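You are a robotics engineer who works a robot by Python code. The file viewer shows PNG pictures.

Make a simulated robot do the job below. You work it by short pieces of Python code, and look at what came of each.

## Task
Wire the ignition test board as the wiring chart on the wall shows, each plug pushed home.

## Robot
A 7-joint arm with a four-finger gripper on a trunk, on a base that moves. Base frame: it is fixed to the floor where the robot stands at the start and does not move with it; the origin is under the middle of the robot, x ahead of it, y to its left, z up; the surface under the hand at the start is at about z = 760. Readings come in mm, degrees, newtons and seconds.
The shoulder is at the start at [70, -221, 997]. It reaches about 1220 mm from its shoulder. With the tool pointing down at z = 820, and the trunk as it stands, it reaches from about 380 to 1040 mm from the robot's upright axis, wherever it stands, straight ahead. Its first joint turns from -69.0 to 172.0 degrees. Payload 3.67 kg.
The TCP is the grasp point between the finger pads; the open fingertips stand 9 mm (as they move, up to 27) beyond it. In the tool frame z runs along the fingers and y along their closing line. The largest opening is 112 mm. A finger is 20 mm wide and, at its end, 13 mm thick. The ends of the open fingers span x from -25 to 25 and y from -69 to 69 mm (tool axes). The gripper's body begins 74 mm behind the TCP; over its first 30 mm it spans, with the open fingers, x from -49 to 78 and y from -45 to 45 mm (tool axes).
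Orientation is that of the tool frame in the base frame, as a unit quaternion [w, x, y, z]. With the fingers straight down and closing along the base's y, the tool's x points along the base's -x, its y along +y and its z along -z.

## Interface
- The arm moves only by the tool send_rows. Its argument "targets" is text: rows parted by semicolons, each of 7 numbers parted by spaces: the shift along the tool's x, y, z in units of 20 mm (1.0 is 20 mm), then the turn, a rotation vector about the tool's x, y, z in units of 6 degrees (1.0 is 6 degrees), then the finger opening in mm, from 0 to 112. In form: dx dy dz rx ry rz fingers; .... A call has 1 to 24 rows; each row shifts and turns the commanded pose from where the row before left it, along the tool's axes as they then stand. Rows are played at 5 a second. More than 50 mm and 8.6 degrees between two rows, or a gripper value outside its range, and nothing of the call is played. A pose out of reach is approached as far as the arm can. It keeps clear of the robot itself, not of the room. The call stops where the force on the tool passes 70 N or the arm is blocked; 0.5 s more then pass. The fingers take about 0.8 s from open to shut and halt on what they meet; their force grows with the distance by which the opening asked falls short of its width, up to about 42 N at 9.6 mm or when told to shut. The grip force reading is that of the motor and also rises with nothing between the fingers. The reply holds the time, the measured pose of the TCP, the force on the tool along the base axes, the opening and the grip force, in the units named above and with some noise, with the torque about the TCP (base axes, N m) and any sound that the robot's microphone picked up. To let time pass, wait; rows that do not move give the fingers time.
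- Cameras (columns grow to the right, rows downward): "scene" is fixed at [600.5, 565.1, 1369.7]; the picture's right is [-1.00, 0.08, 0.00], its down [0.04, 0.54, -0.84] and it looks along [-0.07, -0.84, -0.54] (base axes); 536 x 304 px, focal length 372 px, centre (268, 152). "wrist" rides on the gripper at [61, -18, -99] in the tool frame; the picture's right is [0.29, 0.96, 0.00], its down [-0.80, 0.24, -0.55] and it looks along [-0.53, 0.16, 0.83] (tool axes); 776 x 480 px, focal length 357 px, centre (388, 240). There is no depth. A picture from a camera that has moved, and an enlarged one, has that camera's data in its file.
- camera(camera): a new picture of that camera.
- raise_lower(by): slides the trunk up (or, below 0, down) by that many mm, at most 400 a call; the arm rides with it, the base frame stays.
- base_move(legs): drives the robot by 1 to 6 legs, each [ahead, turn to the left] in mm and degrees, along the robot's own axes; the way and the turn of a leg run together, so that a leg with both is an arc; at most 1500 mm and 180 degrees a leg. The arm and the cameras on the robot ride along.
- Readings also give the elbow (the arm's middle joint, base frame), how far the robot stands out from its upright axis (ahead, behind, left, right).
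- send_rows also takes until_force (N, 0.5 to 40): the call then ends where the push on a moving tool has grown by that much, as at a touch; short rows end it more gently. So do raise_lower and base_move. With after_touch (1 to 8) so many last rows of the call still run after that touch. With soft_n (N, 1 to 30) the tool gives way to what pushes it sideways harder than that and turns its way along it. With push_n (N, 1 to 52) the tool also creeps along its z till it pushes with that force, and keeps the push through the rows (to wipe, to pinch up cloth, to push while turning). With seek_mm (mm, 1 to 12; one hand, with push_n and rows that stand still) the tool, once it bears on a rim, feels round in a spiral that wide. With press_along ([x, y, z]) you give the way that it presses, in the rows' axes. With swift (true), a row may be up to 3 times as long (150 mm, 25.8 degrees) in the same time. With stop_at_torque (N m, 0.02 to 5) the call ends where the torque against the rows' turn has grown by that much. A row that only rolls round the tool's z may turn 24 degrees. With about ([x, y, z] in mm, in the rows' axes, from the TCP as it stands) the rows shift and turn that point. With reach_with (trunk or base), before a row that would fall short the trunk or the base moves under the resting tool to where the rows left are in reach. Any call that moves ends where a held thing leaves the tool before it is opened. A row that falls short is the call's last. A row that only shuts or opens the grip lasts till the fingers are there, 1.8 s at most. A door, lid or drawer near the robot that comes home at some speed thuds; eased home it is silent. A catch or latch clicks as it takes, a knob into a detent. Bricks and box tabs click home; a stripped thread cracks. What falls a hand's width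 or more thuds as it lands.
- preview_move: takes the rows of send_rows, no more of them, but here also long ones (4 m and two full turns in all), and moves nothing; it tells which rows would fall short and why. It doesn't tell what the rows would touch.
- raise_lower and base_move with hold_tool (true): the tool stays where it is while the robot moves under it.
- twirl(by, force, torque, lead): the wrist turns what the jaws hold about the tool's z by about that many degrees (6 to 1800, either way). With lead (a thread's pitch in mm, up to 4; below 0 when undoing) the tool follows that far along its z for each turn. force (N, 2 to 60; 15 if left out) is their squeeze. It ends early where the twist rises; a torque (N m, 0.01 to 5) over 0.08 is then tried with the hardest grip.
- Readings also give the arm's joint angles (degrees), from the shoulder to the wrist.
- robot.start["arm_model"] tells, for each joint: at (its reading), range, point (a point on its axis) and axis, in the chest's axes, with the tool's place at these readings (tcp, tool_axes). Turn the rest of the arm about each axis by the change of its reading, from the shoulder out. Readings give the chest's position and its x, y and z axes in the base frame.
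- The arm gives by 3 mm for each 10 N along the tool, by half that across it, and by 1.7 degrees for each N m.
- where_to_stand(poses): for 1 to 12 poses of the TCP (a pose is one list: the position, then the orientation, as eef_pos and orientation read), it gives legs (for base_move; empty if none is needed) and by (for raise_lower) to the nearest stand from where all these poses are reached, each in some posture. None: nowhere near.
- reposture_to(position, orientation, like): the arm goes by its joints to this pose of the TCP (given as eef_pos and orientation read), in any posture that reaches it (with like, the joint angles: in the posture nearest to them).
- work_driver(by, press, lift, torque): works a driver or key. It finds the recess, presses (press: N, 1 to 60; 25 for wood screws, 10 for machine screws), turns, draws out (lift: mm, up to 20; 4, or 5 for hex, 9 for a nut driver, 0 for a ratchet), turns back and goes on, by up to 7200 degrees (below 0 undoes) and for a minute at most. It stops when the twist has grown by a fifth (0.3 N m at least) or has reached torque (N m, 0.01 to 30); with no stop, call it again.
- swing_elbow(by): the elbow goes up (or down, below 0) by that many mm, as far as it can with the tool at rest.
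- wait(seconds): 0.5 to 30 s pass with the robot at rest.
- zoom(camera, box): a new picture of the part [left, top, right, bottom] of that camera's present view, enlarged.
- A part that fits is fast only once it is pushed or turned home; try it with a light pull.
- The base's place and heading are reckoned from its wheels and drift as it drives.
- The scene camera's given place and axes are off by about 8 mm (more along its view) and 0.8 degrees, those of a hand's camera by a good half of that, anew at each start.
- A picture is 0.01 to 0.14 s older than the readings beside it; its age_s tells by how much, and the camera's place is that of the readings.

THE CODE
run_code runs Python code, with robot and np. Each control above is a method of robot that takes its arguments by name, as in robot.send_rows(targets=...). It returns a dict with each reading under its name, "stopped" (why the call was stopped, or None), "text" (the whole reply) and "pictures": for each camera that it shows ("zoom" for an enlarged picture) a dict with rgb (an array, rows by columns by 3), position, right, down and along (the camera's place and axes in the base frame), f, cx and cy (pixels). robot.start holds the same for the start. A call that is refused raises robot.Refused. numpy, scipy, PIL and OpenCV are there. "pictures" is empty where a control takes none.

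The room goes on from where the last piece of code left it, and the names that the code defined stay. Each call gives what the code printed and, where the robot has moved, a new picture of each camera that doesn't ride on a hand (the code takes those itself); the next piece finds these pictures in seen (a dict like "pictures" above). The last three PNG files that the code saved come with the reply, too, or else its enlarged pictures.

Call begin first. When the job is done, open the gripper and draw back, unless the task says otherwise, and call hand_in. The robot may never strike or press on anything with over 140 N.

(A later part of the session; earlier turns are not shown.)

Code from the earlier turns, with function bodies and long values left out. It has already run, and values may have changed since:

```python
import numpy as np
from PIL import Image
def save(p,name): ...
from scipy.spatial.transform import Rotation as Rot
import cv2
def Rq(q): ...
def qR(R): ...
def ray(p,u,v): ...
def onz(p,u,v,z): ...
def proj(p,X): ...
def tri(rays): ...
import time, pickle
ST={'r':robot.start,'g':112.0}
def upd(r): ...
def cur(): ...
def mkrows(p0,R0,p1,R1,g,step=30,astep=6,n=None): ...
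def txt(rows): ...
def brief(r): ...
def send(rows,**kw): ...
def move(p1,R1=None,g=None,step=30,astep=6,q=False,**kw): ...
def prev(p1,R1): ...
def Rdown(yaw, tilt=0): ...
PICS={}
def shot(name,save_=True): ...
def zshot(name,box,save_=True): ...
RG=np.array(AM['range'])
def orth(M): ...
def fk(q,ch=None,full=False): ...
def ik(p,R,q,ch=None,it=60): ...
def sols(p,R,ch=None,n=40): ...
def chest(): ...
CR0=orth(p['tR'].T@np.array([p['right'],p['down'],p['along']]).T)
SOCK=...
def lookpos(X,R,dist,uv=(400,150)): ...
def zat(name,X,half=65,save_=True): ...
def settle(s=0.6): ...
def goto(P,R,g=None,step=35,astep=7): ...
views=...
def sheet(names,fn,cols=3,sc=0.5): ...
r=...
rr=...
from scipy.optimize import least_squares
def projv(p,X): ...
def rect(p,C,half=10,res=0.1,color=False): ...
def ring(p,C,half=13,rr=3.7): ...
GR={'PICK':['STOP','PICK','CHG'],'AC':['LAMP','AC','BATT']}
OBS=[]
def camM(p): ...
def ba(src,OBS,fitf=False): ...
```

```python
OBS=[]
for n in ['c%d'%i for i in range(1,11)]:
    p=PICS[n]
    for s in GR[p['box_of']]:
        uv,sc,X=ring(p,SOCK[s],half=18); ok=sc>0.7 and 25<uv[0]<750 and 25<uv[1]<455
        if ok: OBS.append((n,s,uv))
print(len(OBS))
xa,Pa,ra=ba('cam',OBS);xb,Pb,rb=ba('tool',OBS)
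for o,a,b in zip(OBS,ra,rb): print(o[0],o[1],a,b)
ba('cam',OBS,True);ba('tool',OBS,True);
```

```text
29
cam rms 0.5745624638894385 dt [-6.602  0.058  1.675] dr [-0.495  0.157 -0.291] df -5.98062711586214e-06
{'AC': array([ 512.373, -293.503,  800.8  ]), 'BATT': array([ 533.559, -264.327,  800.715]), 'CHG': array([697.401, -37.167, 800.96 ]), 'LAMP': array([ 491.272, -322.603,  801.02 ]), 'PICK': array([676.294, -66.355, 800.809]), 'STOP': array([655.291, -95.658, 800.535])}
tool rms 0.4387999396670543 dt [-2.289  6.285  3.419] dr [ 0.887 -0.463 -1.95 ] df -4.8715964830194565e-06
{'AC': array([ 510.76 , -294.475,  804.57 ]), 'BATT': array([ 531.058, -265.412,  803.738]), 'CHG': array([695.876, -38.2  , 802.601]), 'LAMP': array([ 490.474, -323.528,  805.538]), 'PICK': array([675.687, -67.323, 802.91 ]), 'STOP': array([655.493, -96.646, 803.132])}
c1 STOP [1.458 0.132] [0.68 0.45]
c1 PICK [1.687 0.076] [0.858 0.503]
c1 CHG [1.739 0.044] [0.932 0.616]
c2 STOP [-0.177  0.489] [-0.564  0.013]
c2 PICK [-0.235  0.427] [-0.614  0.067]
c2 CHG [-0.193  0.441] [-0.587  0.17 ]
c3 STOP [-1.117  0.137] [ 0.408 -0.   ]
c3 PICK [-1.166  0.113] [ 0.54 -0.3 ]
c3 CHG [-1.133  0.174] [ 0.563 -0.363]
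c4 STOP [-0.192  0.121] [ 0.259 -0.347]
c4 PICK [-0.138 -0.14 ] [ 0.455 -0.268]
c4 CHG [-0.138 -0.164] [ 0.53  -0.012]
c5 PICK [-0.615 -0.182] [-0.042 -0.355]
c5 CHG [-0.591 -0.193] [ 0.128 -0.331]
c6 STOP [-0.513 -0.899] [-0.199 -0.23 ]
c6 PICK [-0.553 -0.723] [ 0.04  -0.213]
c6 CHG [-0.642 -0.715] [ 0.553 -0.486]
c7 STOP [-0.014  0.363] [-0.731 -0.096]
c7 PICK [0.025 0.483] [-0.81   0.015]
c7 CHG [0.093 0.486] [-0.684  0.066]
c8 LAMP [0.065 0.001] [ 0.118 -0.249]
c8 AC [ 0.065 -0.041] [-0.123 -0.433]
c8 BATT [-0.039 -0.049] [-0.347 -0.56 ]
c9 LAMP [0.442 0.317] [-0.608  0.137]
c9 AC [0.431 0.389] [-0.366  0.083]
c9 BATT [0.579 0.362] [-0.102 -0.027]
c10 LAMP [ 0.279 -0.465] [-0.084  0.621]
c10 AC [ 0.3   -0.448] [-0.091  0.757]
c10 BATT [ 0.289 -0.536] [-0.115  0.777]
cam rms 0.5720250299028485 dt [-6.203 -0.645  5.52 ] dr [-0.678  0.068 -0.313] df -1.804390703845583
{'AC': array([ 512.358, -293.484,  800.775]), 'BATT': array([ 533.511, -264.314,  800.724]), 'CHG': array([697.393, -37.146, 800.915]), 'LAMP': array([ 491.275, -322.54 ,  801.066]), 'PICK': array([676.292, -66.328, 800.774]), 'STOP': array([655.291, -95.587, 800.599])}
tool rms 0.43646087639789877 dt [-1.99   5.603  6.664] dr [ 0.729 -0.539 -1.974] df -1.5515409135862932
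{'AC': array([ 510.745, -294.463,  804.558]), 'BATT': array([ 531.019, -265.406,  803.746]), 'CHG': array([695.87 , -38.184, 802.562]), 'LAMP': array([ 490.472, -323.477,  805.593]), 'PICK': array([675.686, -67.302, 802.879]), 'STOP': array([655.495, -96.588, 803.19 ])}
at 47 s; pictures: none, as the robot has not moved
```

```python
np.set_printoptions(precision=1,suppress=True)
SOCK={k:np.array([v[0],v[1],800.8]) for k,v in Pa.items()}
CAL=xa.copy()
def cal(p):
    M=camM(p);c=np.array(p['position'])+M@CAL[:3];M=M@Rot.from_rotvec(CAL[3:6]/100).as_matrix()
    q=dict(p);q['position']=c;q['right'],q['down'],q['along']=M.T;return q
d=SOCK['CHG']-SOCK['STOP'];print(np.degrees(np.arctan2(d[1],d[0])));d=SOCK['BATT']-SOCK['LAMP'];print(np.degrees(np.arctan2(d[1],d[0])))
Ri=Rdown(144.2,82)
poses={}
for s in ['STOP','CHG','AC','LAMP']:
    poses[s]=(SOCK[s]+[0,0,35]-20*Ri[:,2],Ri)
for k,(x,y,h) in {'blue':(414,-275,146),'yellow':(335,-190,-40),'red':(508,30,-40),'green':(540,85,146)}.items():
    poses[k]=(np.array([x,y,797.]),Rdown(h,-8))
print(robot.where_to_stand(poses=[list(map(float,P))+list(map(float,qR(R))) for P,R in poses.values()])['text'])
cp,cR=chest()
for dx in (0,-180):
  for dz in (0,):
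    print('dx',dx,dz)
    for k,(P,R) in poses.items():
        ss=sols(P,R,(cp+[dx,0,dz],cR),n=25)
        print(k,[(round(s[0]),np.round(s[1]).astype(int).tolist(),np.round(s[2]).astype(int).tolist()) for s in ss[:2]])
```

```text
54.24853171581799
54.033634489023
legs: []
by: 100.0
dx 0 0
STOP [(7, [24, 20, 115, 114, -56, 108, 75], [291, -394, 765]), (0, [99, -6, 32, 114, 50, 115, 168], [584, -189, 1272])]
CHG [(17, [19, 8, 125, 105, 116, -98, -110], [261, -290, 734]), (15, [21, 10, 123, 105, 118, -100, -109], [274, -300, 740])]
AC [(8, [0, 42, 129, 136, -60, 101, 79], [96, -575, 803]), (8, [-8, 36, 139, 136, 117, -93, -105], [35, -531, 774])]
LAMP [(4, [-14, 38, 143, 139, 117, -90, -104], [-5, -549, 790]), (0, [19, 54, 105, 139, -51, 115, 93], [189, -651, 893])]
blue [(5, [34, 67, 120, 139, -113, -90, -79], [219, -720, 1019]), (5, [37, 67, 117, 139, -112, -89, -79], [224, -722, 1029])]
yellow []
red [(23, [103, 10, 50, 121, 77, 61, -28], [581, -322, 1306]), (15, [64, 24, 89, 121, 58, 100, -44], [510, -430, 994])]
green [(33, [79, 20, 76, 111, 81, 75, 126], [561, -404, 1111]), (32, [103, 9, 51, 111, 97, 48, 127], [582, -316, 1306])]
dx -180 0
STOP [(21, [33, 14, 123, 94, 131, -94, -102], [185, -343, 796]), (15, [39, 17, 115, 94, 138, -100, -97], [221, -371, 830])]
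CHG [(15, [45, 11, 110, 84, 142, -100, -93], [267, -316, 861]), (13, [48, 12, 106, 84, 146, -102, -90], [283, -325, 881])]
AC [(13, [106, 2, 13, 120, -140, -102, -3], [400, -271, 1329]), (6, [45, 47, 96, 120, 150, -109, -81], [166, -605, 939])]
LAMP [(15, [108, -8, 3, 123, -135, -95, 9], [392, -186, 1341]), (8, [9, 37, 139, 123, 132, -89, -103], [-12, -543, 791])]
blue [(27, [59, 58, 104, 117, -103, -87, -89], [156, -679, 1053]), (27, [69, 59, 92, 117, -101, -82, -87], [171, -684, 1095])]
yellow [(12, [77, 50, 76, 132, 60, 85, -54], [238, -636, 1113]), (12, [120, 17, 22, 132, 66, 37, -28], [343, -406, 1435])]
red [(34, [102, 11, 51, 100, -91, -58, 127], [401, -333, 1297]), (20, [66, 22, 95, 100, 60, 95, -63], [347, -412, 1016])]
green [(33, [97, 10, 56, 87, -72, -57, -78], [408, -319, 1256]), (25, [105, 2, 41, 87, 125, 46, 95], [400, -257, 1331])]
at 47 s; pictures: scene
```

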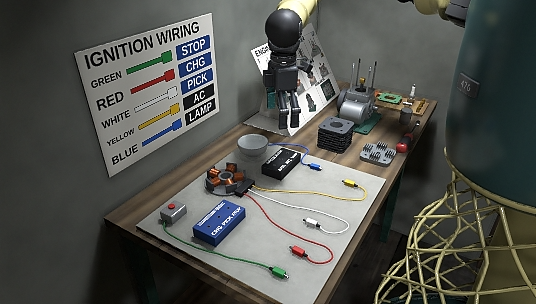

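```python
X=np.array([512,25,778.])
R=Rdown(-40,0);P=lookpos(X,R,200,(420,130));print(P)
goto([560,-130,960],Rdown(-15));r=goto(P,R);brief(r)
shot('p0');zat('p1',X,half=45)
R=Rdown(50,-30);P=lookpos(X,R,190,(420,130));print(P)
r=goto(P+[0,0,0],R);brief(r)
zat('p2',X,half=45);
```

```text
[511.    8.  868.9]
t 52.5 pos [512.7, 7.3, 868.5] F [-0.7, 0.5, -0.3] T [-0.02, -0.01, 0.0] g 111.7 0.1 J [89.8, 25.5, 70.4, 123.4, -101.0, -75.8, 139.5] stop None
[502.1  -5.5 854.8]
t 57.0 pos [500.8, -5.7, 856.6] F [0.3, 0.4, 0.4] T [0.02, -0.01, 0.02] g 111.7 0.0 J [97.8, 31.5, 53.1, 136.3, -141.7, -52.2, 74.9] stop None
at 57 s; pictures: scene, p0.png, p1.png, p2.png
```

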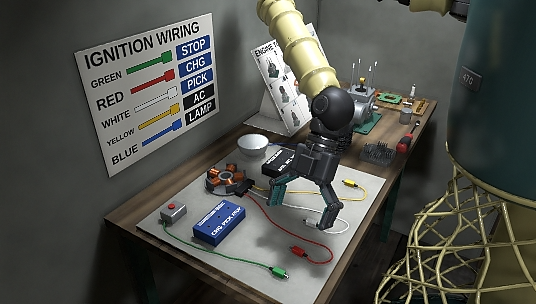

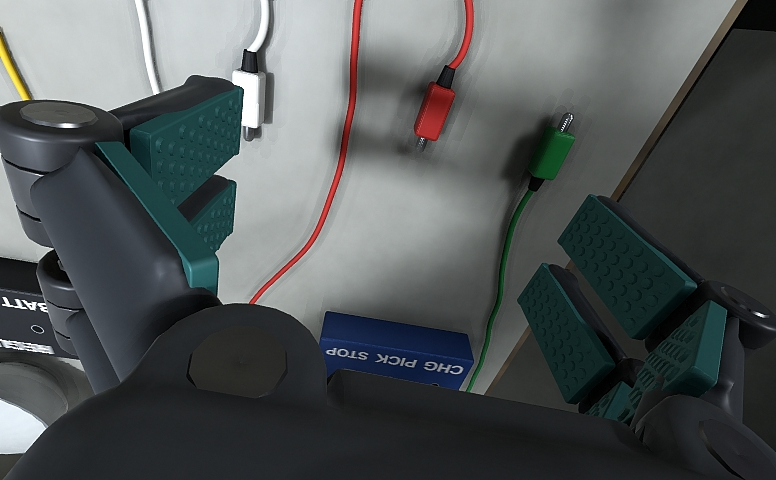

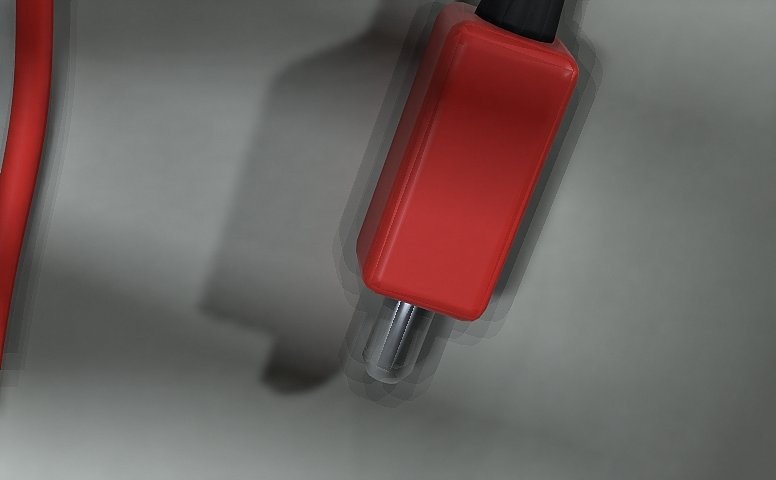

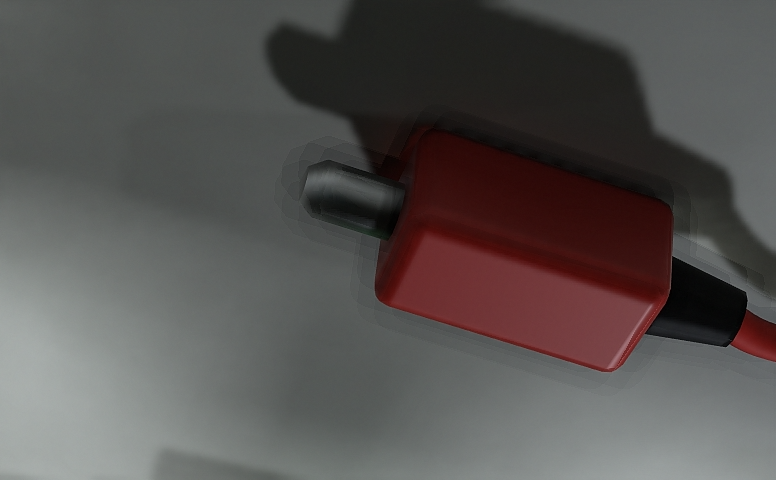

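```python
p1=cal(PICS['p1']);p2=cal(PICS['p2'])
prs={'pin tip':((383,376),(305,187)),'front top -y':((370,286),(416,234)),'front top +y':((480,318),(380,302)),'rear top -y':((468,24),(657,300)),'rear top +y':((574,64),(613,368))}
Xs={}
for k,(a,b) in prs.items():
    X,e=tri([ray(p1,*a),ray(p2,*b)]);Xs[k]=X;print(k,X,np.round(e,2))
def rectimg(p,C,yaw,hx=40,hy=25,res=0.1):
    a=np.radians(yaw);ex=np.array([np.cos(a),np.sin(a),0]);ey=np.array([-np.sin(a),np.cos(a),0])
    U,V=np.meshgrid(np.arange(-hx,hx,res),np.arange(hy,-hy,-res))
    uv=projv(p,np.array(C)+U[...,None]*ex+V[...,None]*ey)
    im=cv2.remap(np.asarray(p['rgb']).astype(np.uint8),(uv[...,0]-.5).astype(np.float32),(uv[...,1]-.5).astype(np.float32),cv2.INTER_LINEAR)
    return im
def plugpts(C,Rp,L=30,W=15,pin=11,pr=2.8):
    # Rp columns: axis toward the pin, left, up
    v=np.array([[i*L/2,j*W/2,k*W/2] for i in(-1,1) for j in(-1,1) for k in(-1,1)])
    E=[(a,b) for a in range(8) for b in range(a+1,8) if np.sum(v[a]!=v[b])==1]
    segs=[(v[a],v[b]) for a,b in E]+[(np.array([L/2,0,0]),np.array([L/2+pin,0,0]))]
    return [(C+Rp@a,C+Rp@b) for a,b in segs]
def overlay(p,segs,col=(0,255,0),im=None,gain=1):
    if im is None: im=np.clip(np.asarray(p['rgb']).astype(float)*gain,0,255).astype(np.uint8).copy()
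    for a,b in segs:
        A=projv(p,a)-.5;B=projv(p,b)-.5
        cv2.line(im,tuple(np.round(A*16).astype(int).tolist()),tuple(np.round(B*16).astype(int).tolist()),col,1,cv2.LINE_AA,4)
    return im
def Rz(a): return Rot.from_euler('z',a,degrees=True).as_matrix()
T=np.array([Xs[k] for k in list(Xs)[1:]]);c=T.mean(0);d=(T[0]+T[1]-T[2]-T[3])/2;print(c,np.linalg.norm(d),np.degrees(np.arctan2(d[1],d[0])),np.linalg.norm(T[0]-T[1]),np.linalg.norm(T[2]-T[3]))
h=np.degrees(np.arctan2(d[1],d[0]))
sg=plugpts(c-[0,0,7.2],Rz(h))
Image.fromarray(overlay(p1,sg)).save('a.png');Image.fromarray(overlay(p2,sg,gain=2)).save('b.png')
```

```text
pin tip [524.8  13.2 778.6] [0.1 0.1]
front top -y [513.6  15.6 785.4] [0.2 0.2]
front top +y [521.   24.4 783.7] [0.1 0.1]
rear top -y [495.7  32.  783.2] [0.5 0.5]
rear top +y [502.4  39.8 783.2] [0.1 0.1]
[508.2  27.9 783.8] 24.247042323069866 -41.06476559083477 11.635307378339903 10.290545618086108
at 57 s; pictures: a.png, b.png
```

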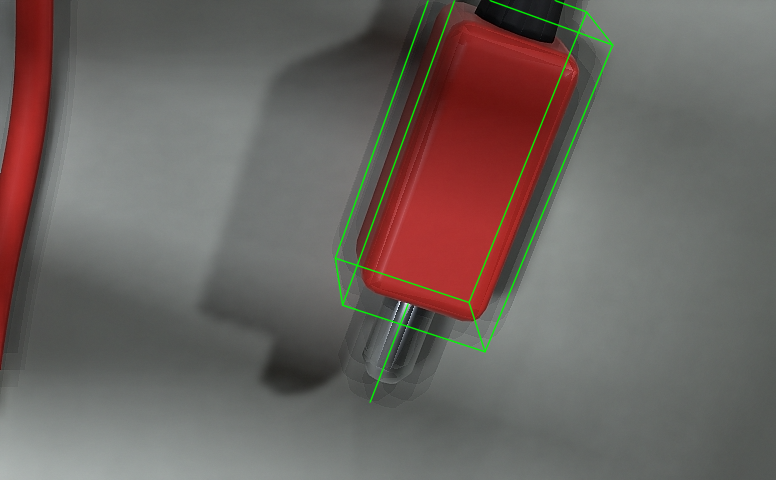

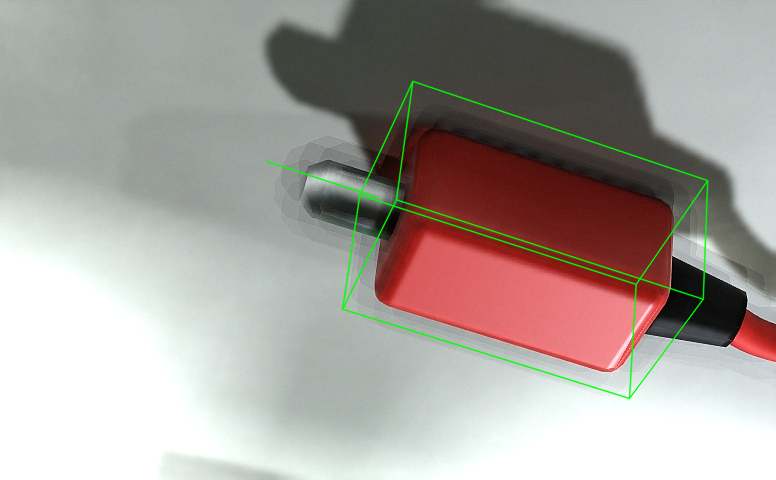

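```python
r=goto([520,-40,960],Rdown(0));brief(r)
def ikc(p,R,q,ch,it=40):
    # IK that also centres the joints and keeps the elbow high
    q,ok=ik(p,R,q,ch)
    if not ok: return q,ok
    def cost(q):
        m=np.minimum(q-RG[:,0],RG[:,1]-q); e=fk(q,ch,True)[2][3]
        return np.sum(np.exp(-m/12))+np.exp(-(e[2]-1000)/60)
    c=cost(q);st=12
    for _ in range(it):
        a,B,pts,axs=fk(q,ch,True);J=np.r_[np.cross(axs,a-pts).T/300,axs.T];n=np.linalg.svd(J)[2][-1]
        best=None
        for sg in(1,-1):
            q2,ok2=ik(p,R,q+sg*st*n,ch,it=15)
            if ok2 and cost(q2)<c-1e-4: best=q2;c=cost(q2)
        if best is None:
            st/=2
            if st<3:break
        else:q=best
    return q,True
cp,cR=chest()
Ri=Rdown(150,85)
poses={}
for s in ['CHG','LAMP']: poses[s]=(SOCK[s]+[0,0,33]-20*Ri[:,2],Ri)
for k,(x,y,h) in {'blue':(414,-275,146),'yellow':(335,-190,-40),'green':(540,85,146)}.items(): poses[k]=(np.array([x,y,800.]),Rdown(h,-5))
t0=time.time()
for dx in (-200,-320):
  for dz in (-200,0):
    print('dx',dx,dz);ch=(cp+[dx,0,dz],cR)
    for k,(P,R) in poses.items():
        q,ok=ikc(P,R,[100,15,40,105,-120 if k in SOCK else -90,-70,120 if k=='yellow' else -50],ch)
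        print(' ',k,ok,np.round(q).astype(int),np.round(fk(q,ch,True)[2][3]))
print(time.time()-t0)
```

```text
t 60.5 pos [522.0, -39.6, 958.8] F [-0.1, 0.8, 0.5] T [0.0, 0.01, -0.01] g 111.7 0.1 J [108.4, 28.0, 61.7, 127.6, -88.1, -66.9, 95.0] stop None
dx -200 -200
  CHG True [ 114   -7   33   94 -134  -91  -36] [ 351. -189. 1227.]
  LAMP True [ 128   -3    6  134 -144  -93    0] [ 301. -242. 1334.]
  blue True [130  45  36 120 -71 -60 -91] [ 179. -625. 1253.]
  yellow True [129  39  43 134 -86 -60 123] [ 217. -575. 1273.]
  green True [112   9  55  89 -59 -63 -81] [ 357. -317. 1219.]
dx -200 0
  CHG True [  95  -10   26   81 -140  -92  -30] [ 379. -155. 1259.]
  LAMP True [ 103   -7    1  119 -142  -99    9] [ 380. -201. 1326.]
  blue True [111  42  34 115 -87 -47 -84] [ 256. -597. 1344.]
  yellow True [ 103   39   44  127 -111  -59  133] [ 286. -570. 1297.]
  green True [ 93  10  59  83 -78 -60 -77] [ 388. -317. 1246.]
dx -320 -200
  CHG True [ 108   -6   33   75 -137  -81  -46] [ 249. -190. 1171.]
  LAMP True [ 127    0    7  119 -146  -83  -10] [ 189. -269. 1322.]
  blue True [ 126   36   36  103  -60  -59 -103] [ 116. -561. 1261.]
  yellow True [126  34  42 118 -79 -59 110] [ 126. -541. 1270.]
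  green True [108   2  52  67 -52 -68 -97] [ 251. -260. 1185.]
dx -320 0
  CHG True [  89  -11   26   60 -141  -80  -40] [ 257. -149. 1207.]
  LAMP True [ 104   -5    1  106 -145  -87   -1] [ 261. -220. 1335.]
  blue True [107  35  37  97 -73 -49 -99] [ 175. -549. 1333.]
  yellow True [106  33  42 112 -98 -53 119] [ 191. -525. 1328.]
  green True [ 89   3  59  60 -70 -65 -94] [ 270. -260. 1217.]
0.3353297710418701
at 61 s; pictures: scene
```

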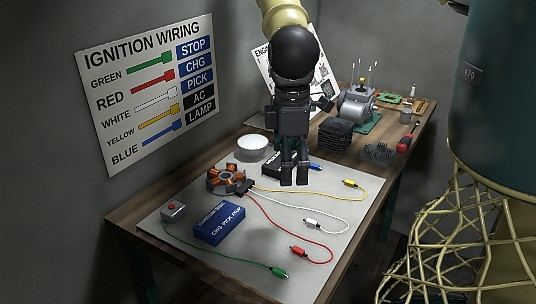

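```python
r=goto([600,-80,1000],Rdown(0));brief(r)
for i in range(4):
    t=ST['r']['time']
    r=upd(robot.base_move(legs=[[-55,0]])); dt=r['time']-t
    print(round(dt,2),r['robot x, y, heading'],r['eef_pos'],r['stopped'])
    if i==0: dt0=dt; print(r['text'])
    if r['stopped'] or dt>dt0*1.4: break
shot('p0');
```

```text
t 62.3 pos [599.0, -80.8, 1001.1] F [0.3, -0.6, -0.3] T [0.06, 0.02, -0.02] g 111.7 0.0 J [112.0, 32.6, 62.0, 120.8, -81.9, -69.6, 82.5] stop None
1.6 [-55.2, -0.0, -0.3] [544.1, -82.6, 1001.2] None
time: 63.9
eef_pos: [544.1, -82.6, 1001.2]
orientation: [0.003, 0.003, 1.0, -0.001]
ft_force: [-0.4, -0.1, 0.1]
torque: [0.03, 0.03, -0.04]
grip_width: 111.7
finger_force: 0.1
joint angles: [112.1, 33.0, 62.0, 120.8, -81.9, -69.6, 82.2]
elbow: [440.6, -477.7, 1398.5]
trunk travel left (down, up): [-692.0, 148.0]
robot x, y, heading: [-55.2, -0.0, -0.3]
stands out: [649.0, 280.0, 301.0, 615.0]
chest position: [-54.7, -42.2, 1247.1]
chest axes: [[1.0, 0.0001, -0.0005], [-0.0001, 0.9994, 0.0342], [0.0005, -0.0342, 0.9994]]
1.5 [-110.6, -2.3, 0.2] [487.4, -83.9, 1001.1] None
1.5 [-163.0, 1.7, 0.0] [434.0, -85.3, 999.9] None
1.5 [-216.2, -1.0, 0.1] [380.5, -83.2, 1000.5] None
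at 68 s; pictures: scene, p0.png
```

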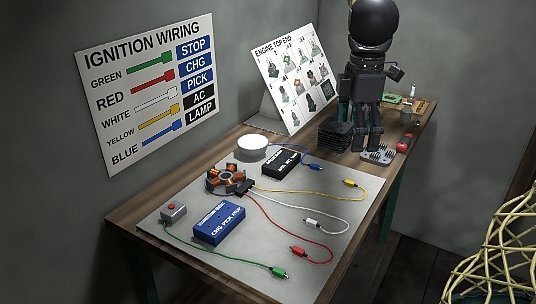

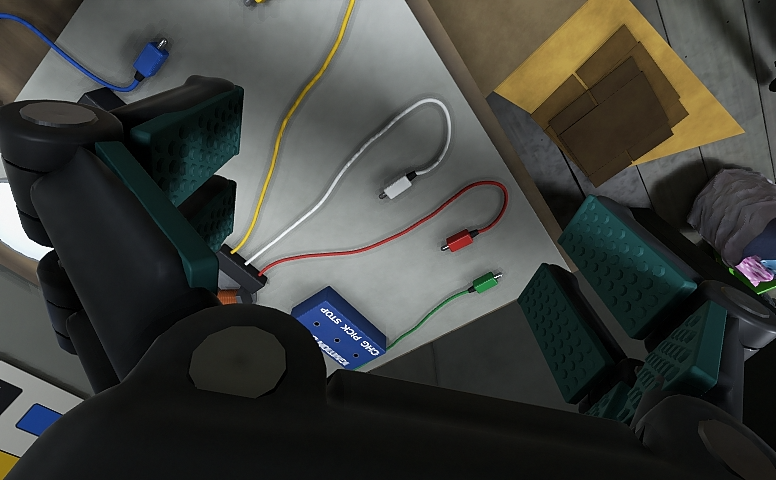

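```python
r=upd(robot.raise_lower(by=-90,hold_tool=True));brief(r)
def sockviews(vs):
    acc={}
    for nm,s,R,d,uv in vs:
        r=goto(lookpos(SOCK[s],R,d,uv),R);brief(r)
        p=cal(zat(nm,SOCK[s],half=75,save_=False))
        for k in GR[s]:
            u,sc,X=ring(p,SOCK[k],half=18)
            if sc>0.7 and 25<u[0]<750 and 25<u[1]<455: acc.setdefault(k,[]).append(X);print(nm,k,X,round(sc,2))
    return acc
acc=sockviews([('d1','PICK',Rdown(-30,10),240,(410,150)),('d2','PICK',Rdown(60,10),260,(410,150)),('d3','PICK',Rdown(130,10),240,(410,150)),
  ('d4','AC',Rdown(130,10),240,(410,150))])
sheet(['d1','d2','d3','d4'],'a.png',2)
print(ST['r']['elbow'])
```

```text
t 70.3 pos [379.4, -82.4, 1001.2] F [-0.5, -0.4, 0.7] T [0.01, 0.01, -0.01] g 111.7 0.1 J [118.5, 39.0, 65.6, 122.1, -74.3, -74.3, 76.6] stop None
t 73.3 pos [676.3, -86.9, 924.2] F [-1.2, 0.1, 0.5] T [0.01, 0.0, 0.02] g 111.7 0.1 J [102.8, 22.6, 65.1, 69.2, -61.6, -79.4, 69.7] stop None
d1 STOP [655.8 -95.9 800.8] 0.88
d1 PICK [677.  -66.8 800.8] 0.89
d1 CHG [698.3 -37.5 800.8] 0.91
t 77.6 pos [693.6, -71.0, 949.5] F [-0.3, -0.1, -0.1] T [0.03, 0.03, 0.02] g 111.7 0.0 J [102.3, 17.2, 68.3, 65.4, -74.0, -88.8, -15.5] stop None
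d2 STOP [657.1 -95.9 800.8] 0.89
d2 PICK [678.1 -66.8 800.8] 0.89
d2 CHG [699.1 -37.6 800.8] 0.9
t 80.9 pos [684.8, -49.4, 927.1] F [-0.8, 0.2, 0.1] T [-0.03, 0.0, -0.01] g 111.7 0.0 J [101.7, 20.3, 69.5, 76.3, -85.3, -79.3, -75.7] stop None
d3 STOP [655.3 -95.1 800.8] 0.92
d3 PICK [676.5 -65.9 800.8] 0.92
d3 CHG [697.8 -36.7 800.8] 0.92
t 83.7 pos [519.3, -276.3, 926.2] F [-0.1, 0.3, -0.6] T [0.03, 0.02, -0.01] g 111.7 0.1 J [108.3, 51.0, 65.1, 108.8, -92.5, -79.0, -73.1] stop None
d4 LAMP [ 491.2 -322.5  800.8] 0.89
d4 AC [ 512.3 -293.4  800.8] 0.9
d4 BATT [ 533.4 -264.3  800.8] 0.9
[193.1, -603.8, 1250.1]
at 84 s; pictures: scene, a.png
```

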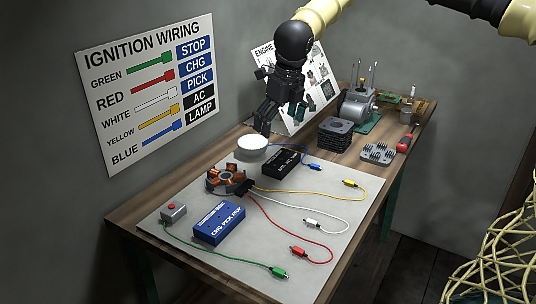

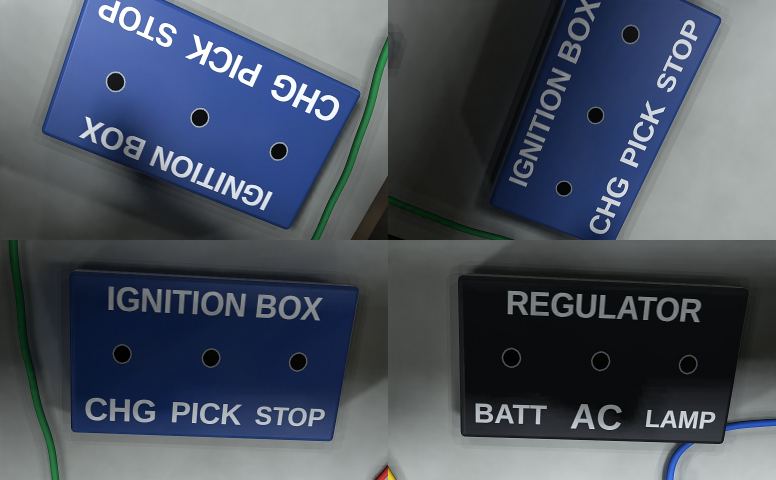

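```python
for n in ['d1','d2','d3','d4']:
    p=PICS[n];print(n,p['tR'].T@(p['position']-p['tp']),np.round(np.degrees(Rot.from_matrix(CR0.T@p['tR'].T@camM(p)).as_rotvec()),2))
X=np.array([415,-278,778.])
R=Rdown(146,15);r=goto(lookpos(X,R,215,(410,190)),R);brief(r);zat('b1',X,half=45)
R=Rdown(146,-5);r=goto(lookpos(X,R,190,(410,215)),R);brief(r);zat('b2',X,half=45);shot('p0');
```

```text
d1 [  60.6  -15.9 -100.9] [0.2 0.2 0. ]
d2 [ 59.5 -20.5 -98.7] [ 0.   0.1 -0.1]
d3 [  60.4  -20.1 -100.7] [ 0.2 -0.   0.1]
d4 [ 61.2 -20.4 -99.2] [ 0.2 -0.  -0. ]
t 85.6 pos [428.0, -261.6, 872.0] F [-0.1, 0.6, -0.8] T [-0.04, -0.01, 0.0] g 111.7 0.2 J [107.4, 55.5, 60.8, 124.3, -105.2, -75.9, -75.6] stop None
t 87.3 pos [453.3, -278.6, 842.1] F [-0.4, 0.9, 0.4] T [0.0, -0.01, 0.03] g 111.7 0.0 J [103.6, 55.8, 62.2, 111.2, -83.7, -72.1, -93.9] stop None
at 87 s; pictures: scene, b1.png, b2.png, p0.png
```

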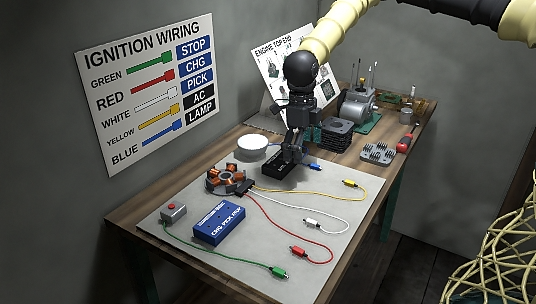

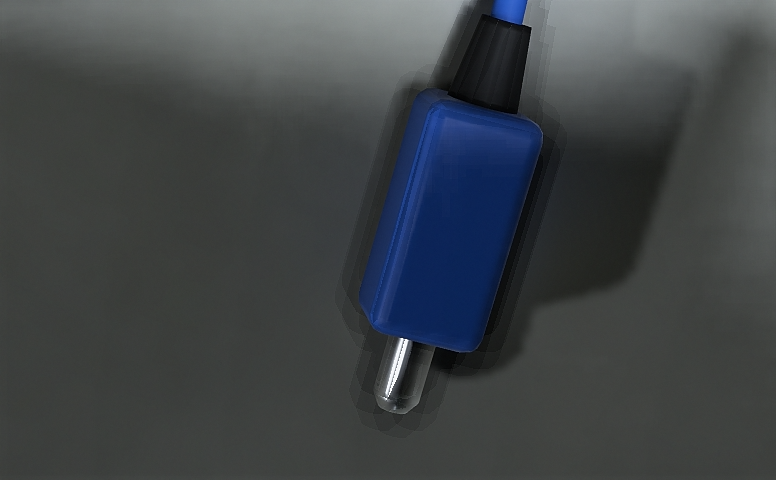

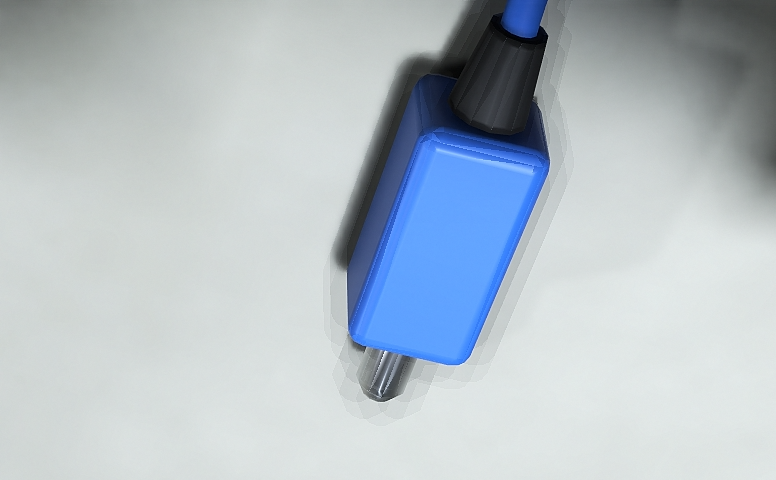

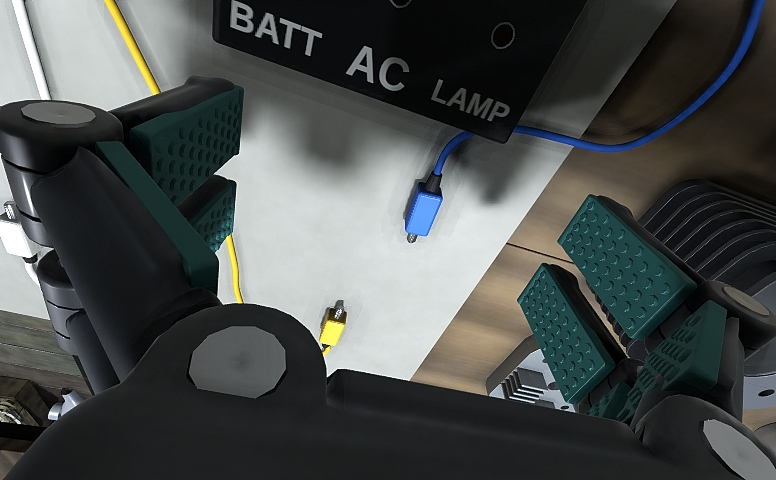

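```python
from scipy.spatial import ConvexHull
def cmask(p,col):
    im=cv2.GaussianBlur(np.asarray(p['rgb']).astype(np.float32),(0,0),1.2);r_,g_,b_=im[...,0],im[...,1],im[...,2];s=im.sum(-1)+15
    if col=='blue': m=(b_-r_)/s>0.14
    if col=='red': m=(r_-g_)/s>0.15
    if col=='green': m=(g_-r_)/s>0.12
    if col=='yellow': m=(r_-b_)/s>0.16
    m=cv2.morphologyEx(m.astype(np.uint8),cv2.MORPH_OPEN,np.ones((5,5),np.uint8))
    n,lab,st,_=cv2.connectedComponentsWithStats(m);return (lab==1+np.argmax(st[1:,4])).astype(np.uint8)
def bodyv(L,W,c=1.6):
    v=[]
    for i in(-1,1):
        for j in(-1,1):
            for k in(-1,1):
                o=np.array([i*(L/2-c),j*(W/2-c),k*(W/2-c)])
                for d in [(1,0,0),(0,1,0),(0,0,1),(.707,.707,0),(.707,0,.707),(0,.707,.707),(.577,.577,.577)]: v.append(o+c*np.array(d)*[i,j,k])
    return np.array(v)
def hullres(p,V,pts):
    uv=projv(p,V);H=ConvexHull(uv);return (pts@H.equations[:,:2].T+H.equations[:,2]).max(1)
def contour(m):
    c=max(cv2.findContours(m,cv2.RETR_EXTERNAL,cv2.CHAIN_APPROX_NONE)[0],key=len)[:,0,:].astype(float)+.5
    return c[::3]
PL={'L':26.,'W':13.,'z':778.}
def fitplug(ps,col,X,h,free=False,ctr=None):
    cs=ctr or [contour(cmask(p,col)) for p in ps]
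    def un(x): return (x[4],x[5],x[3]) if free else (PL['L'],PL['W'],PL['z'])
    def res(x):
        L,W,z=un(x);V=np.array([x[0],x[1],z])+bodyv(L,W)@Rz(x[2]).T
        return np.concatenate([hullres(p,V,c)+0.5 for p,c in zip(ps,cs)])
    x0=[X[0],X[1],h]+([778,26,13] if free else [])
    s=least_squares(res,x0,loss='soft_l1',f_scale=2);s=least_squares(res,s.x,loss='cauchy',f_scale=1.5)
    print(col,np.round(s.x,2).tolist(),'med',np.round(np.median(np.abs(s.fun)),2))
    return np.array([s.x[0],s.x[1],un(s.x)[2]]),s.x[2]
b1=cal(PICS['b1']);b2=cal(PICS['b2'])
fitplug([b1,b2],'blue',X,146,True)
fitplug([p1,p2],'red',[508,28],-41,True)
fitplug([b1],'blue',X,146);C,h=fitplug([b2],'blue',X,146)
sg=plugpts(C,Rz(h),26,13,10)
Image.fromarray(np.vstack([overlay(b1,sg,gain=1.5),overlay(b2,sg)])).save('a.png')
```

```text
blue [417.57, -278.97, 148.03, 777.76, 25.66, 12.95] med 1.49
red [508.55, 27.34, -40.51, 777.92, 25.24, 12.73] med 1.05
blue [416.99, -280.22, 147.81] med 0.59
blue [417.85, -279.04, 148.25] med 0.7
at 87 s; pictures: a.png
```

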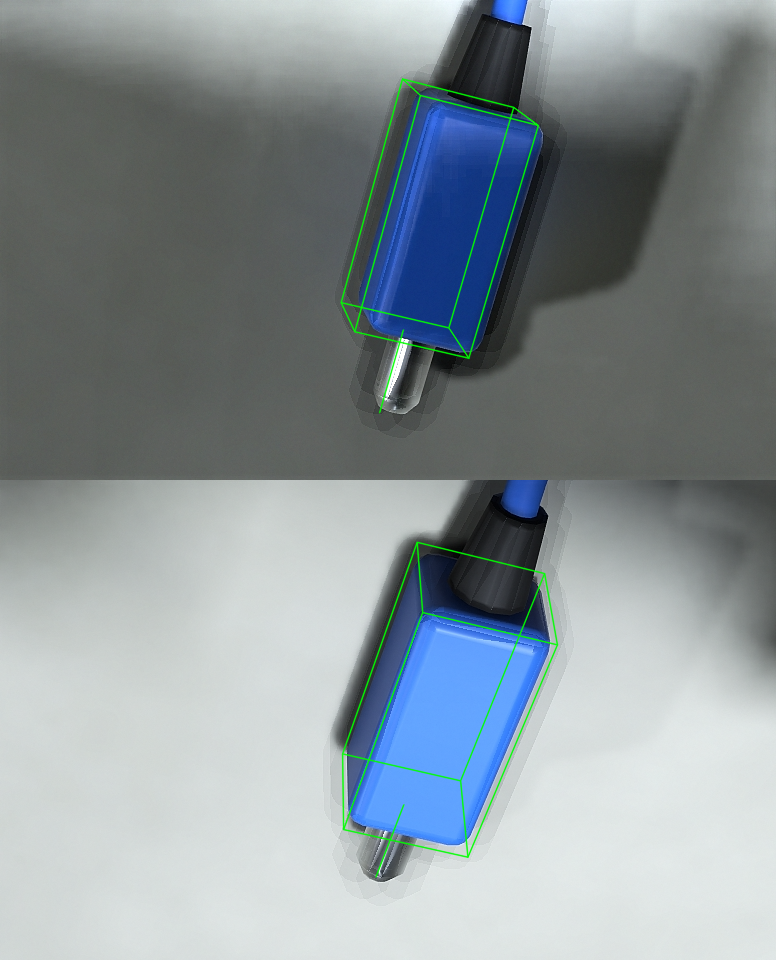

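```python
p=cal(PICS['d4'])
for uv in [(150,392),(668,402),(145,75),(718,100)]:
    X_=onz(p,*uv,800.8)-SOCK['AC'];print(uv,round(X_@[0.81,-0.586,0],1),round(X_@[0.586,0.81,0],1))
def touch(dvec,f=3,step=2.0,**kw):
    p0,R0=cur();n=int(min(24,max(1,np.ceil(np.linalg.norm(dvec)/step))))
    r=upd(robot.send_rows(targets=txt(mkrows(p0,R0,p0+np.array(dvec,float),R0,ST['g'],n=n)),until_force=f,**kw));brief(r);return r
R=Rdown(148,-5)
goto([420,-225,850],R,g=13)
goto([420,-225,812],R)
r=touch([0,0,-20]);print(r['text']); r=settle(1);brief(r)
shot('p0')
goto([420,-225,808],R,g=30)
r=touch([0,0,-16]); r=settle(1);brief(r)
goto([420,-225,825],R);
```

```text
(150, 392) -33.2 55.8
(668, 402) -32.1 -55.4
(145, 75) 29.1 55.6
(718, 100) 29.2 -54.8
t 92.3 pos [421.0, -225.1, 802.5] F [0.4, 0.1, 1.8] T [-0.06, -0.02, 0.01] g 13.2 0.1 J [100.0, 52.1, 61.6, 115.3, -88.2, -68.5, -87.3] stop stopped in row 7: the force on the tool changed by as much as was asked; the commanded pose now lies on the row's line, as far along as the tool got
time: 92.3
eef_pos: [421.0, -225.1, 802.5]
orientation: [-0.012, 0.96, -0.277, -0.039]
ft_force: [0.4, 0.1, 1.8]
torque: [-0.06, -0.02, 0.01]
grip_width: 13.2
finger_force: 0.1
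joint angles: [100.0, 52.1, 61.6, 115.3, -88.2, -68.5, -87.3]
elbow: [195.6, -612.7, 1194.9]
joints allow a turn about the tool's z of: [260.0, -80.0]
trunk travel left (down, up): [-602.0, 238.0]
robot x, y, heading: [-215.9, -1.0, 0.2]
stands out: [730.0, 280.0, 300.0, 705.0]
chest position: [-218.5, -2.4, 1155.0]
chest axes: [[1.0, 0.0013, -0.0001], [-0.0013, 1.0, 0.0005], [0.0001, -0.0005, 1.0]]
stopped in row 7: the force on the tool changed by as much as was asked; the commanded pose now lies on the row's line, as far along as the tool got
t 93.3 pos [421.0, -225.2, 802.5] F [1.1, 1.2, 1.3] T [0.01, -0.02, 0.03] g 13.2 0.0 J [100.0, 52.1, 61.6, 115.3, -88.2, -68.5, -87.3] stop None
t 96.7 pos [420.6, -224.7, 801.9] F [-0.2, -0.2, 0.3] T [0.0, -0.02, 0.01] g 29.9 0.0 J [100.2, 51.9, 61.4, 115.0, -87.5, -68.5, -87.7] stop stopped in row 4: the force on the tool changed by as much as was asked; the commanded pose now lies on the row's line, as far along as the tool got
t 97.7 pos [421.0, -224.6, 801.5] F [0.9, -0.1, 0.1] T [0.02, -0.04, -0.03] g 29.9 0.2 J [100.2, 51.9, 61.3, 115.1, -87.6, -68.5, -87.5] stop None
at 99 s; pictures: scene, p0.png
```

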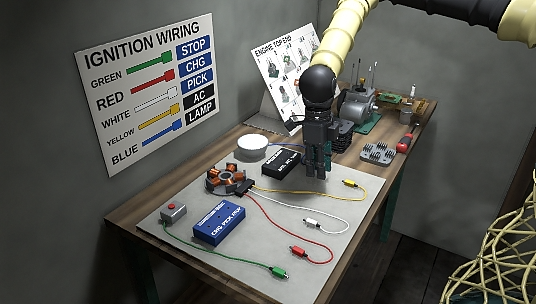

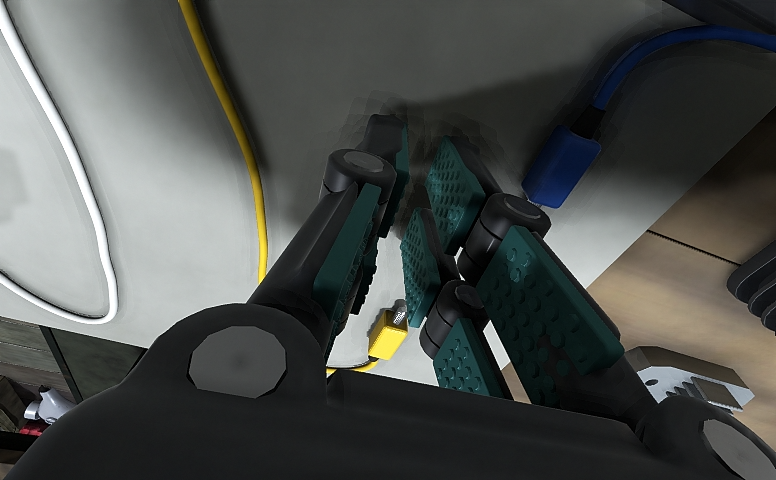

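```python
offs=np.array([PICS[n]['tR'].T@(PICS[n]['position']-PICS[n]['tp']) for n in ['s1','s2','s3']+['c%d'%i for i in range(1,11)]]);print(offs.mean(0))
rots=np.array([Rot.from_matrix(CR0.T@PICS[n]['tR'].T@camM(PICS[n])).as_rotvec() for n in ['s1','s2','s3']+['c%d'%i for i in range(1,11)]])
CRn=CR0@Rot.from_rotvec(rots.mean(0)).as_matrix();CPn=np.array([61,-18,-99.3])
CPt=CPn+CRn@CAL[:3];CRt=CRn@Rot.from_rotvec(CAL[3:6]/100).as_matrix();print(CPt)
def intool(p):
    q=dict(p);q['position']=CPt;q['right'],q['down'],q['along']=CRt.T;return q
def padsegs(g,zt=27,zb=-10):
    s=[]
    for y in(g/2,-g/2):
        for x0,x1 in((5,25),(-25,-5)):
            c=[np.array(v,float) for v in[(x0,y,zt),(x1,y,zt),(x1,y,zb),(x0,y,zb)]]
            s+=[(c[i],c[(i+1)%4]) for i in range(4)]
    return s
goto([420,-225,830],R,g=13)
p=zshot('f1',[250,90,550,330]);Image.fromarray(overlay(intool(p),padsegs(13),gain=1.5)).save('f1.png')
```

```text
[ 60.5 -17.2 -99.8]
[ 58.2 -24.  -97.9]
at 100 s; pictures: scene, f1.png
```

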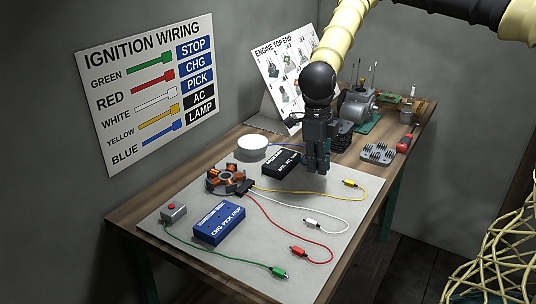

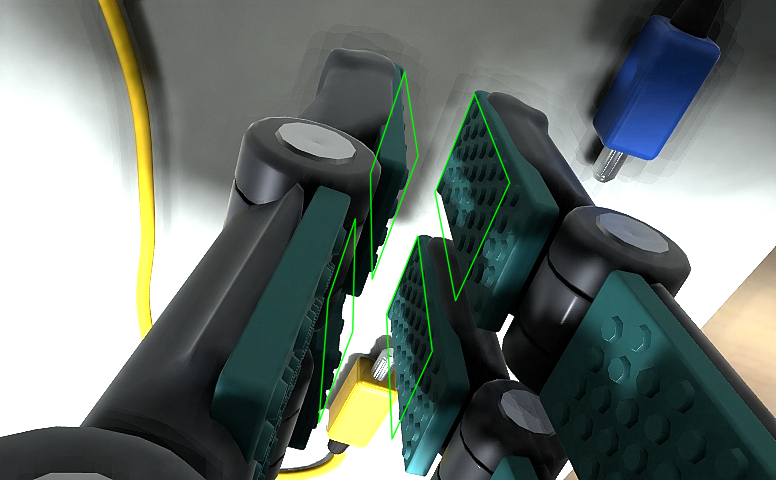

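```python
def tool_from(pc):
    R=camM(pc)@CRt.T;return pc['position']-R@CPt,R
TH=5.;XG=-18.
def grasp_pose(C,h,th=TH,xg=XG,zt=803.3):
    R=Rdown(h,-th)
    # plug centre at tool (xg,0,zz); TCP height zt
    zz=((C[2]-zt)-R[2,0]*xg)/R[2,2]
    return C-R@np.array([xg,0,zz]),R,zz
C=np.array([417.5,-279.5,778]);h=148.1
P,R,zz=grasp_pose(C,h);print(P,zz)
OFF=np.array([1.5,1.0,0])
goto([420,-225,845],R,g=44)
goto(P-OFF+[0,0,40],R)
r=goto(P-OFF+[0,0,22],R);brief(r)
p=cal(zat('b3',C,half=50));C3,h3=fitplug([p],'blue',C,h)
tp,tR=tool_from(p);print('cam-tool',tp-cur()[0],'plug in tool',tR.T@(C3-tp))
Image.fromarray(overlay(p,plugpts(C3,Rz(h3),26,13,10),gain=1.3)).save('b3.png');shot('p0');
```

```text
[ 434.7 -290.2  803.3] 26.97143783331327
t 104.3 pos [434.1, -291.4, 825.7] F [0.0, 0.8, 0.0] T [0.02, -0.01, 0.0] g 43.8 0.1 J [103.8, 57.7, 60.5, 113.3, -85.0, -71.5, -96.2] stop None
blue [417.54, -277.67, 148.09] med 0.46
cam-tool [1.  0.4 0.4] plug in tool [-17.8  -2.2  49.8]
at 104 s; pictures: scene, b3.png, p0.png
```

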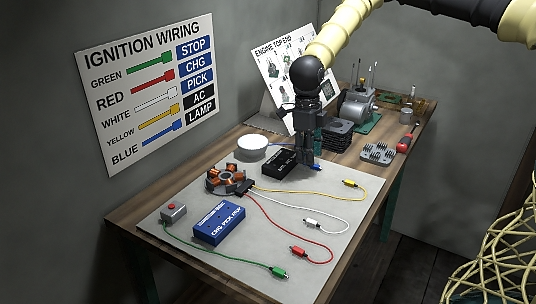

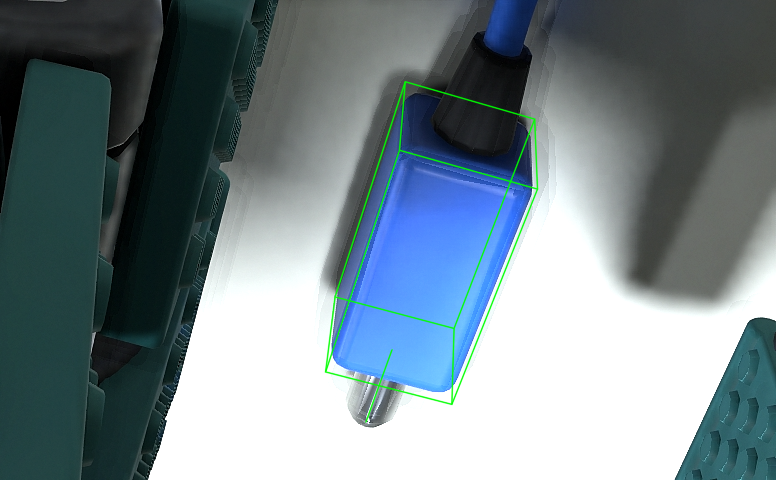

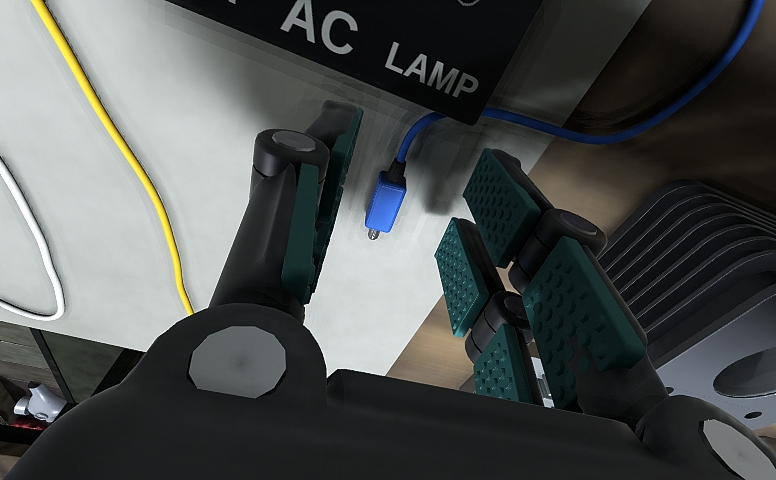

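```python
TH=4.
P,R,zz=grasp_pose(C3,h3,TH,XG,802.6)
p=cal(PICS['p0'])
for uv in [(401,160),(406,140),(417,124),(435,116),(490,113)]: print('cable',R.T@(onz(p,*uv,774)-P))
for uv in [(475,124),(300,55)]: print('box edge',R.T@(onz(p,*uv,800.8)-P))
def relmove(dp,R1=None,g=None,**kw):
    return goto(cur()[0]+np.array(dp,float),cur()[1] if R1 is None else R1,g,**kw)
r=relmove(P+[0,0,15]-tp,R,g=24);brief(r)
shot('p0');
```

```text
cable [ 3.1  0.9 28.5]
cable [12.5  0.  27.8]
cable [20.4  2.1 27.2]
cable [25.7  7.9 26.9]
cable [33.4 28.5 26.3]
box edge [33.6 16.  -0.5]
box edge [ 36.9 -43.2  -0.8]
t 105.6 pos [432.4, -290.0, 816.8] F [0.5, -0.3, 0.5] T [0.0, -0.01, 0.0] g 24.1 0.1 J [103.4, 57.6, 60.0, 113.7, -86.3, -70.3, -95.4] stop None
at 106 s; pictures: scene, p0.png
```

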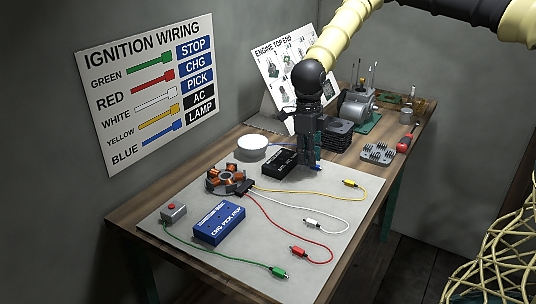

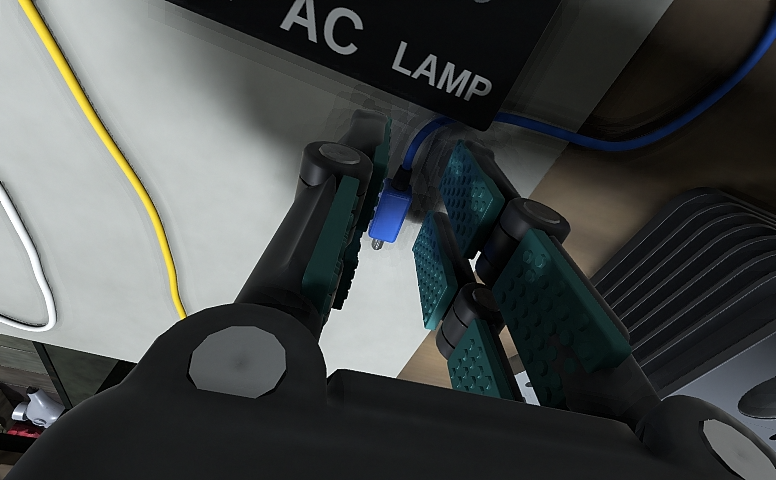

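```python
r=touch([0,0,-20],3);r=settle(0.5);brief(r)
def shift(dbase,g=None,n=1,still=0,**kw):
    R0=cur()[1]
    if g is not None: ST['g']=g
    rows=[list(R0.T@np.array(dbase,float)/n/20)+[0,0,0,ST['g']]]*n+[[0,0,0,0,0,0,ST['g']]]*still
    return upd(robot.send_rows(targets=txt(rows),**kw))
r=shift([0,0,1.3],still=2);brief(r)
p=cal(zshot('g0',[300,140,470,290]))
r=shift([0,0,0],g=17,still=2);brief(r)
r=shift([0,0,0],g=0,still=4);brief(r)
p=cal(zshot('g1',[300,140,470,290]));shot('p0');
```

```text
t 108.0 pos [433.7, -290.4, 801.3] F [-1.0, -0.1, 1.3] T [0.0, 0.03, 0.0] g 24.1 0.1 J [102.5, 57.0, 59.1, 113.2, -87.2, -68.8, -95.2] stop stopped in row 9: the force on the tool changed by as much as was asked; the commanded pose now lies on the row's line, as far along as the tool got
t 108.5 pos [433.7, -290.4, 801.3] F [-0.1, 0.2, 1.0] T [-0.02, 0.01, 0.0] g 24.1 0.0 J [102.5, 57.0, 59.1, 113.2, -87.1, -68.8, -95.2] stop None
t 109.4 pos [434.5, -289.9, 802.6] F [0.7, 0.2, 0.3] T [-0.02, 0.0, 0.0] g 24.1 0.0 J [102.7, 57.0, 59.1, 113.1, -87.0, -68.9, -95.3] stop None
t 110.4 pos [432.9, -289.9, 802.5] F [-0.4, 0.0, 0.0] T [0.01, 0.0, -0.01] g 17.1 0.2 J [102.7, 57.0, 59.0, 113.2, -87.0, -68.9, -95.3] stop None
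t 111.8 pos [433.2, -289.8, 802.8] F [0.1, -0.3, 0.2] T [-0.02, -0.02, -0.03] g 13.1 41.8 J [102.7, 57.0, 59.0, 113.2, -86.9, -68.9, -95.3] stop None
at 112 s; pictures: scene, g0.png, g1.png, p0.png
```

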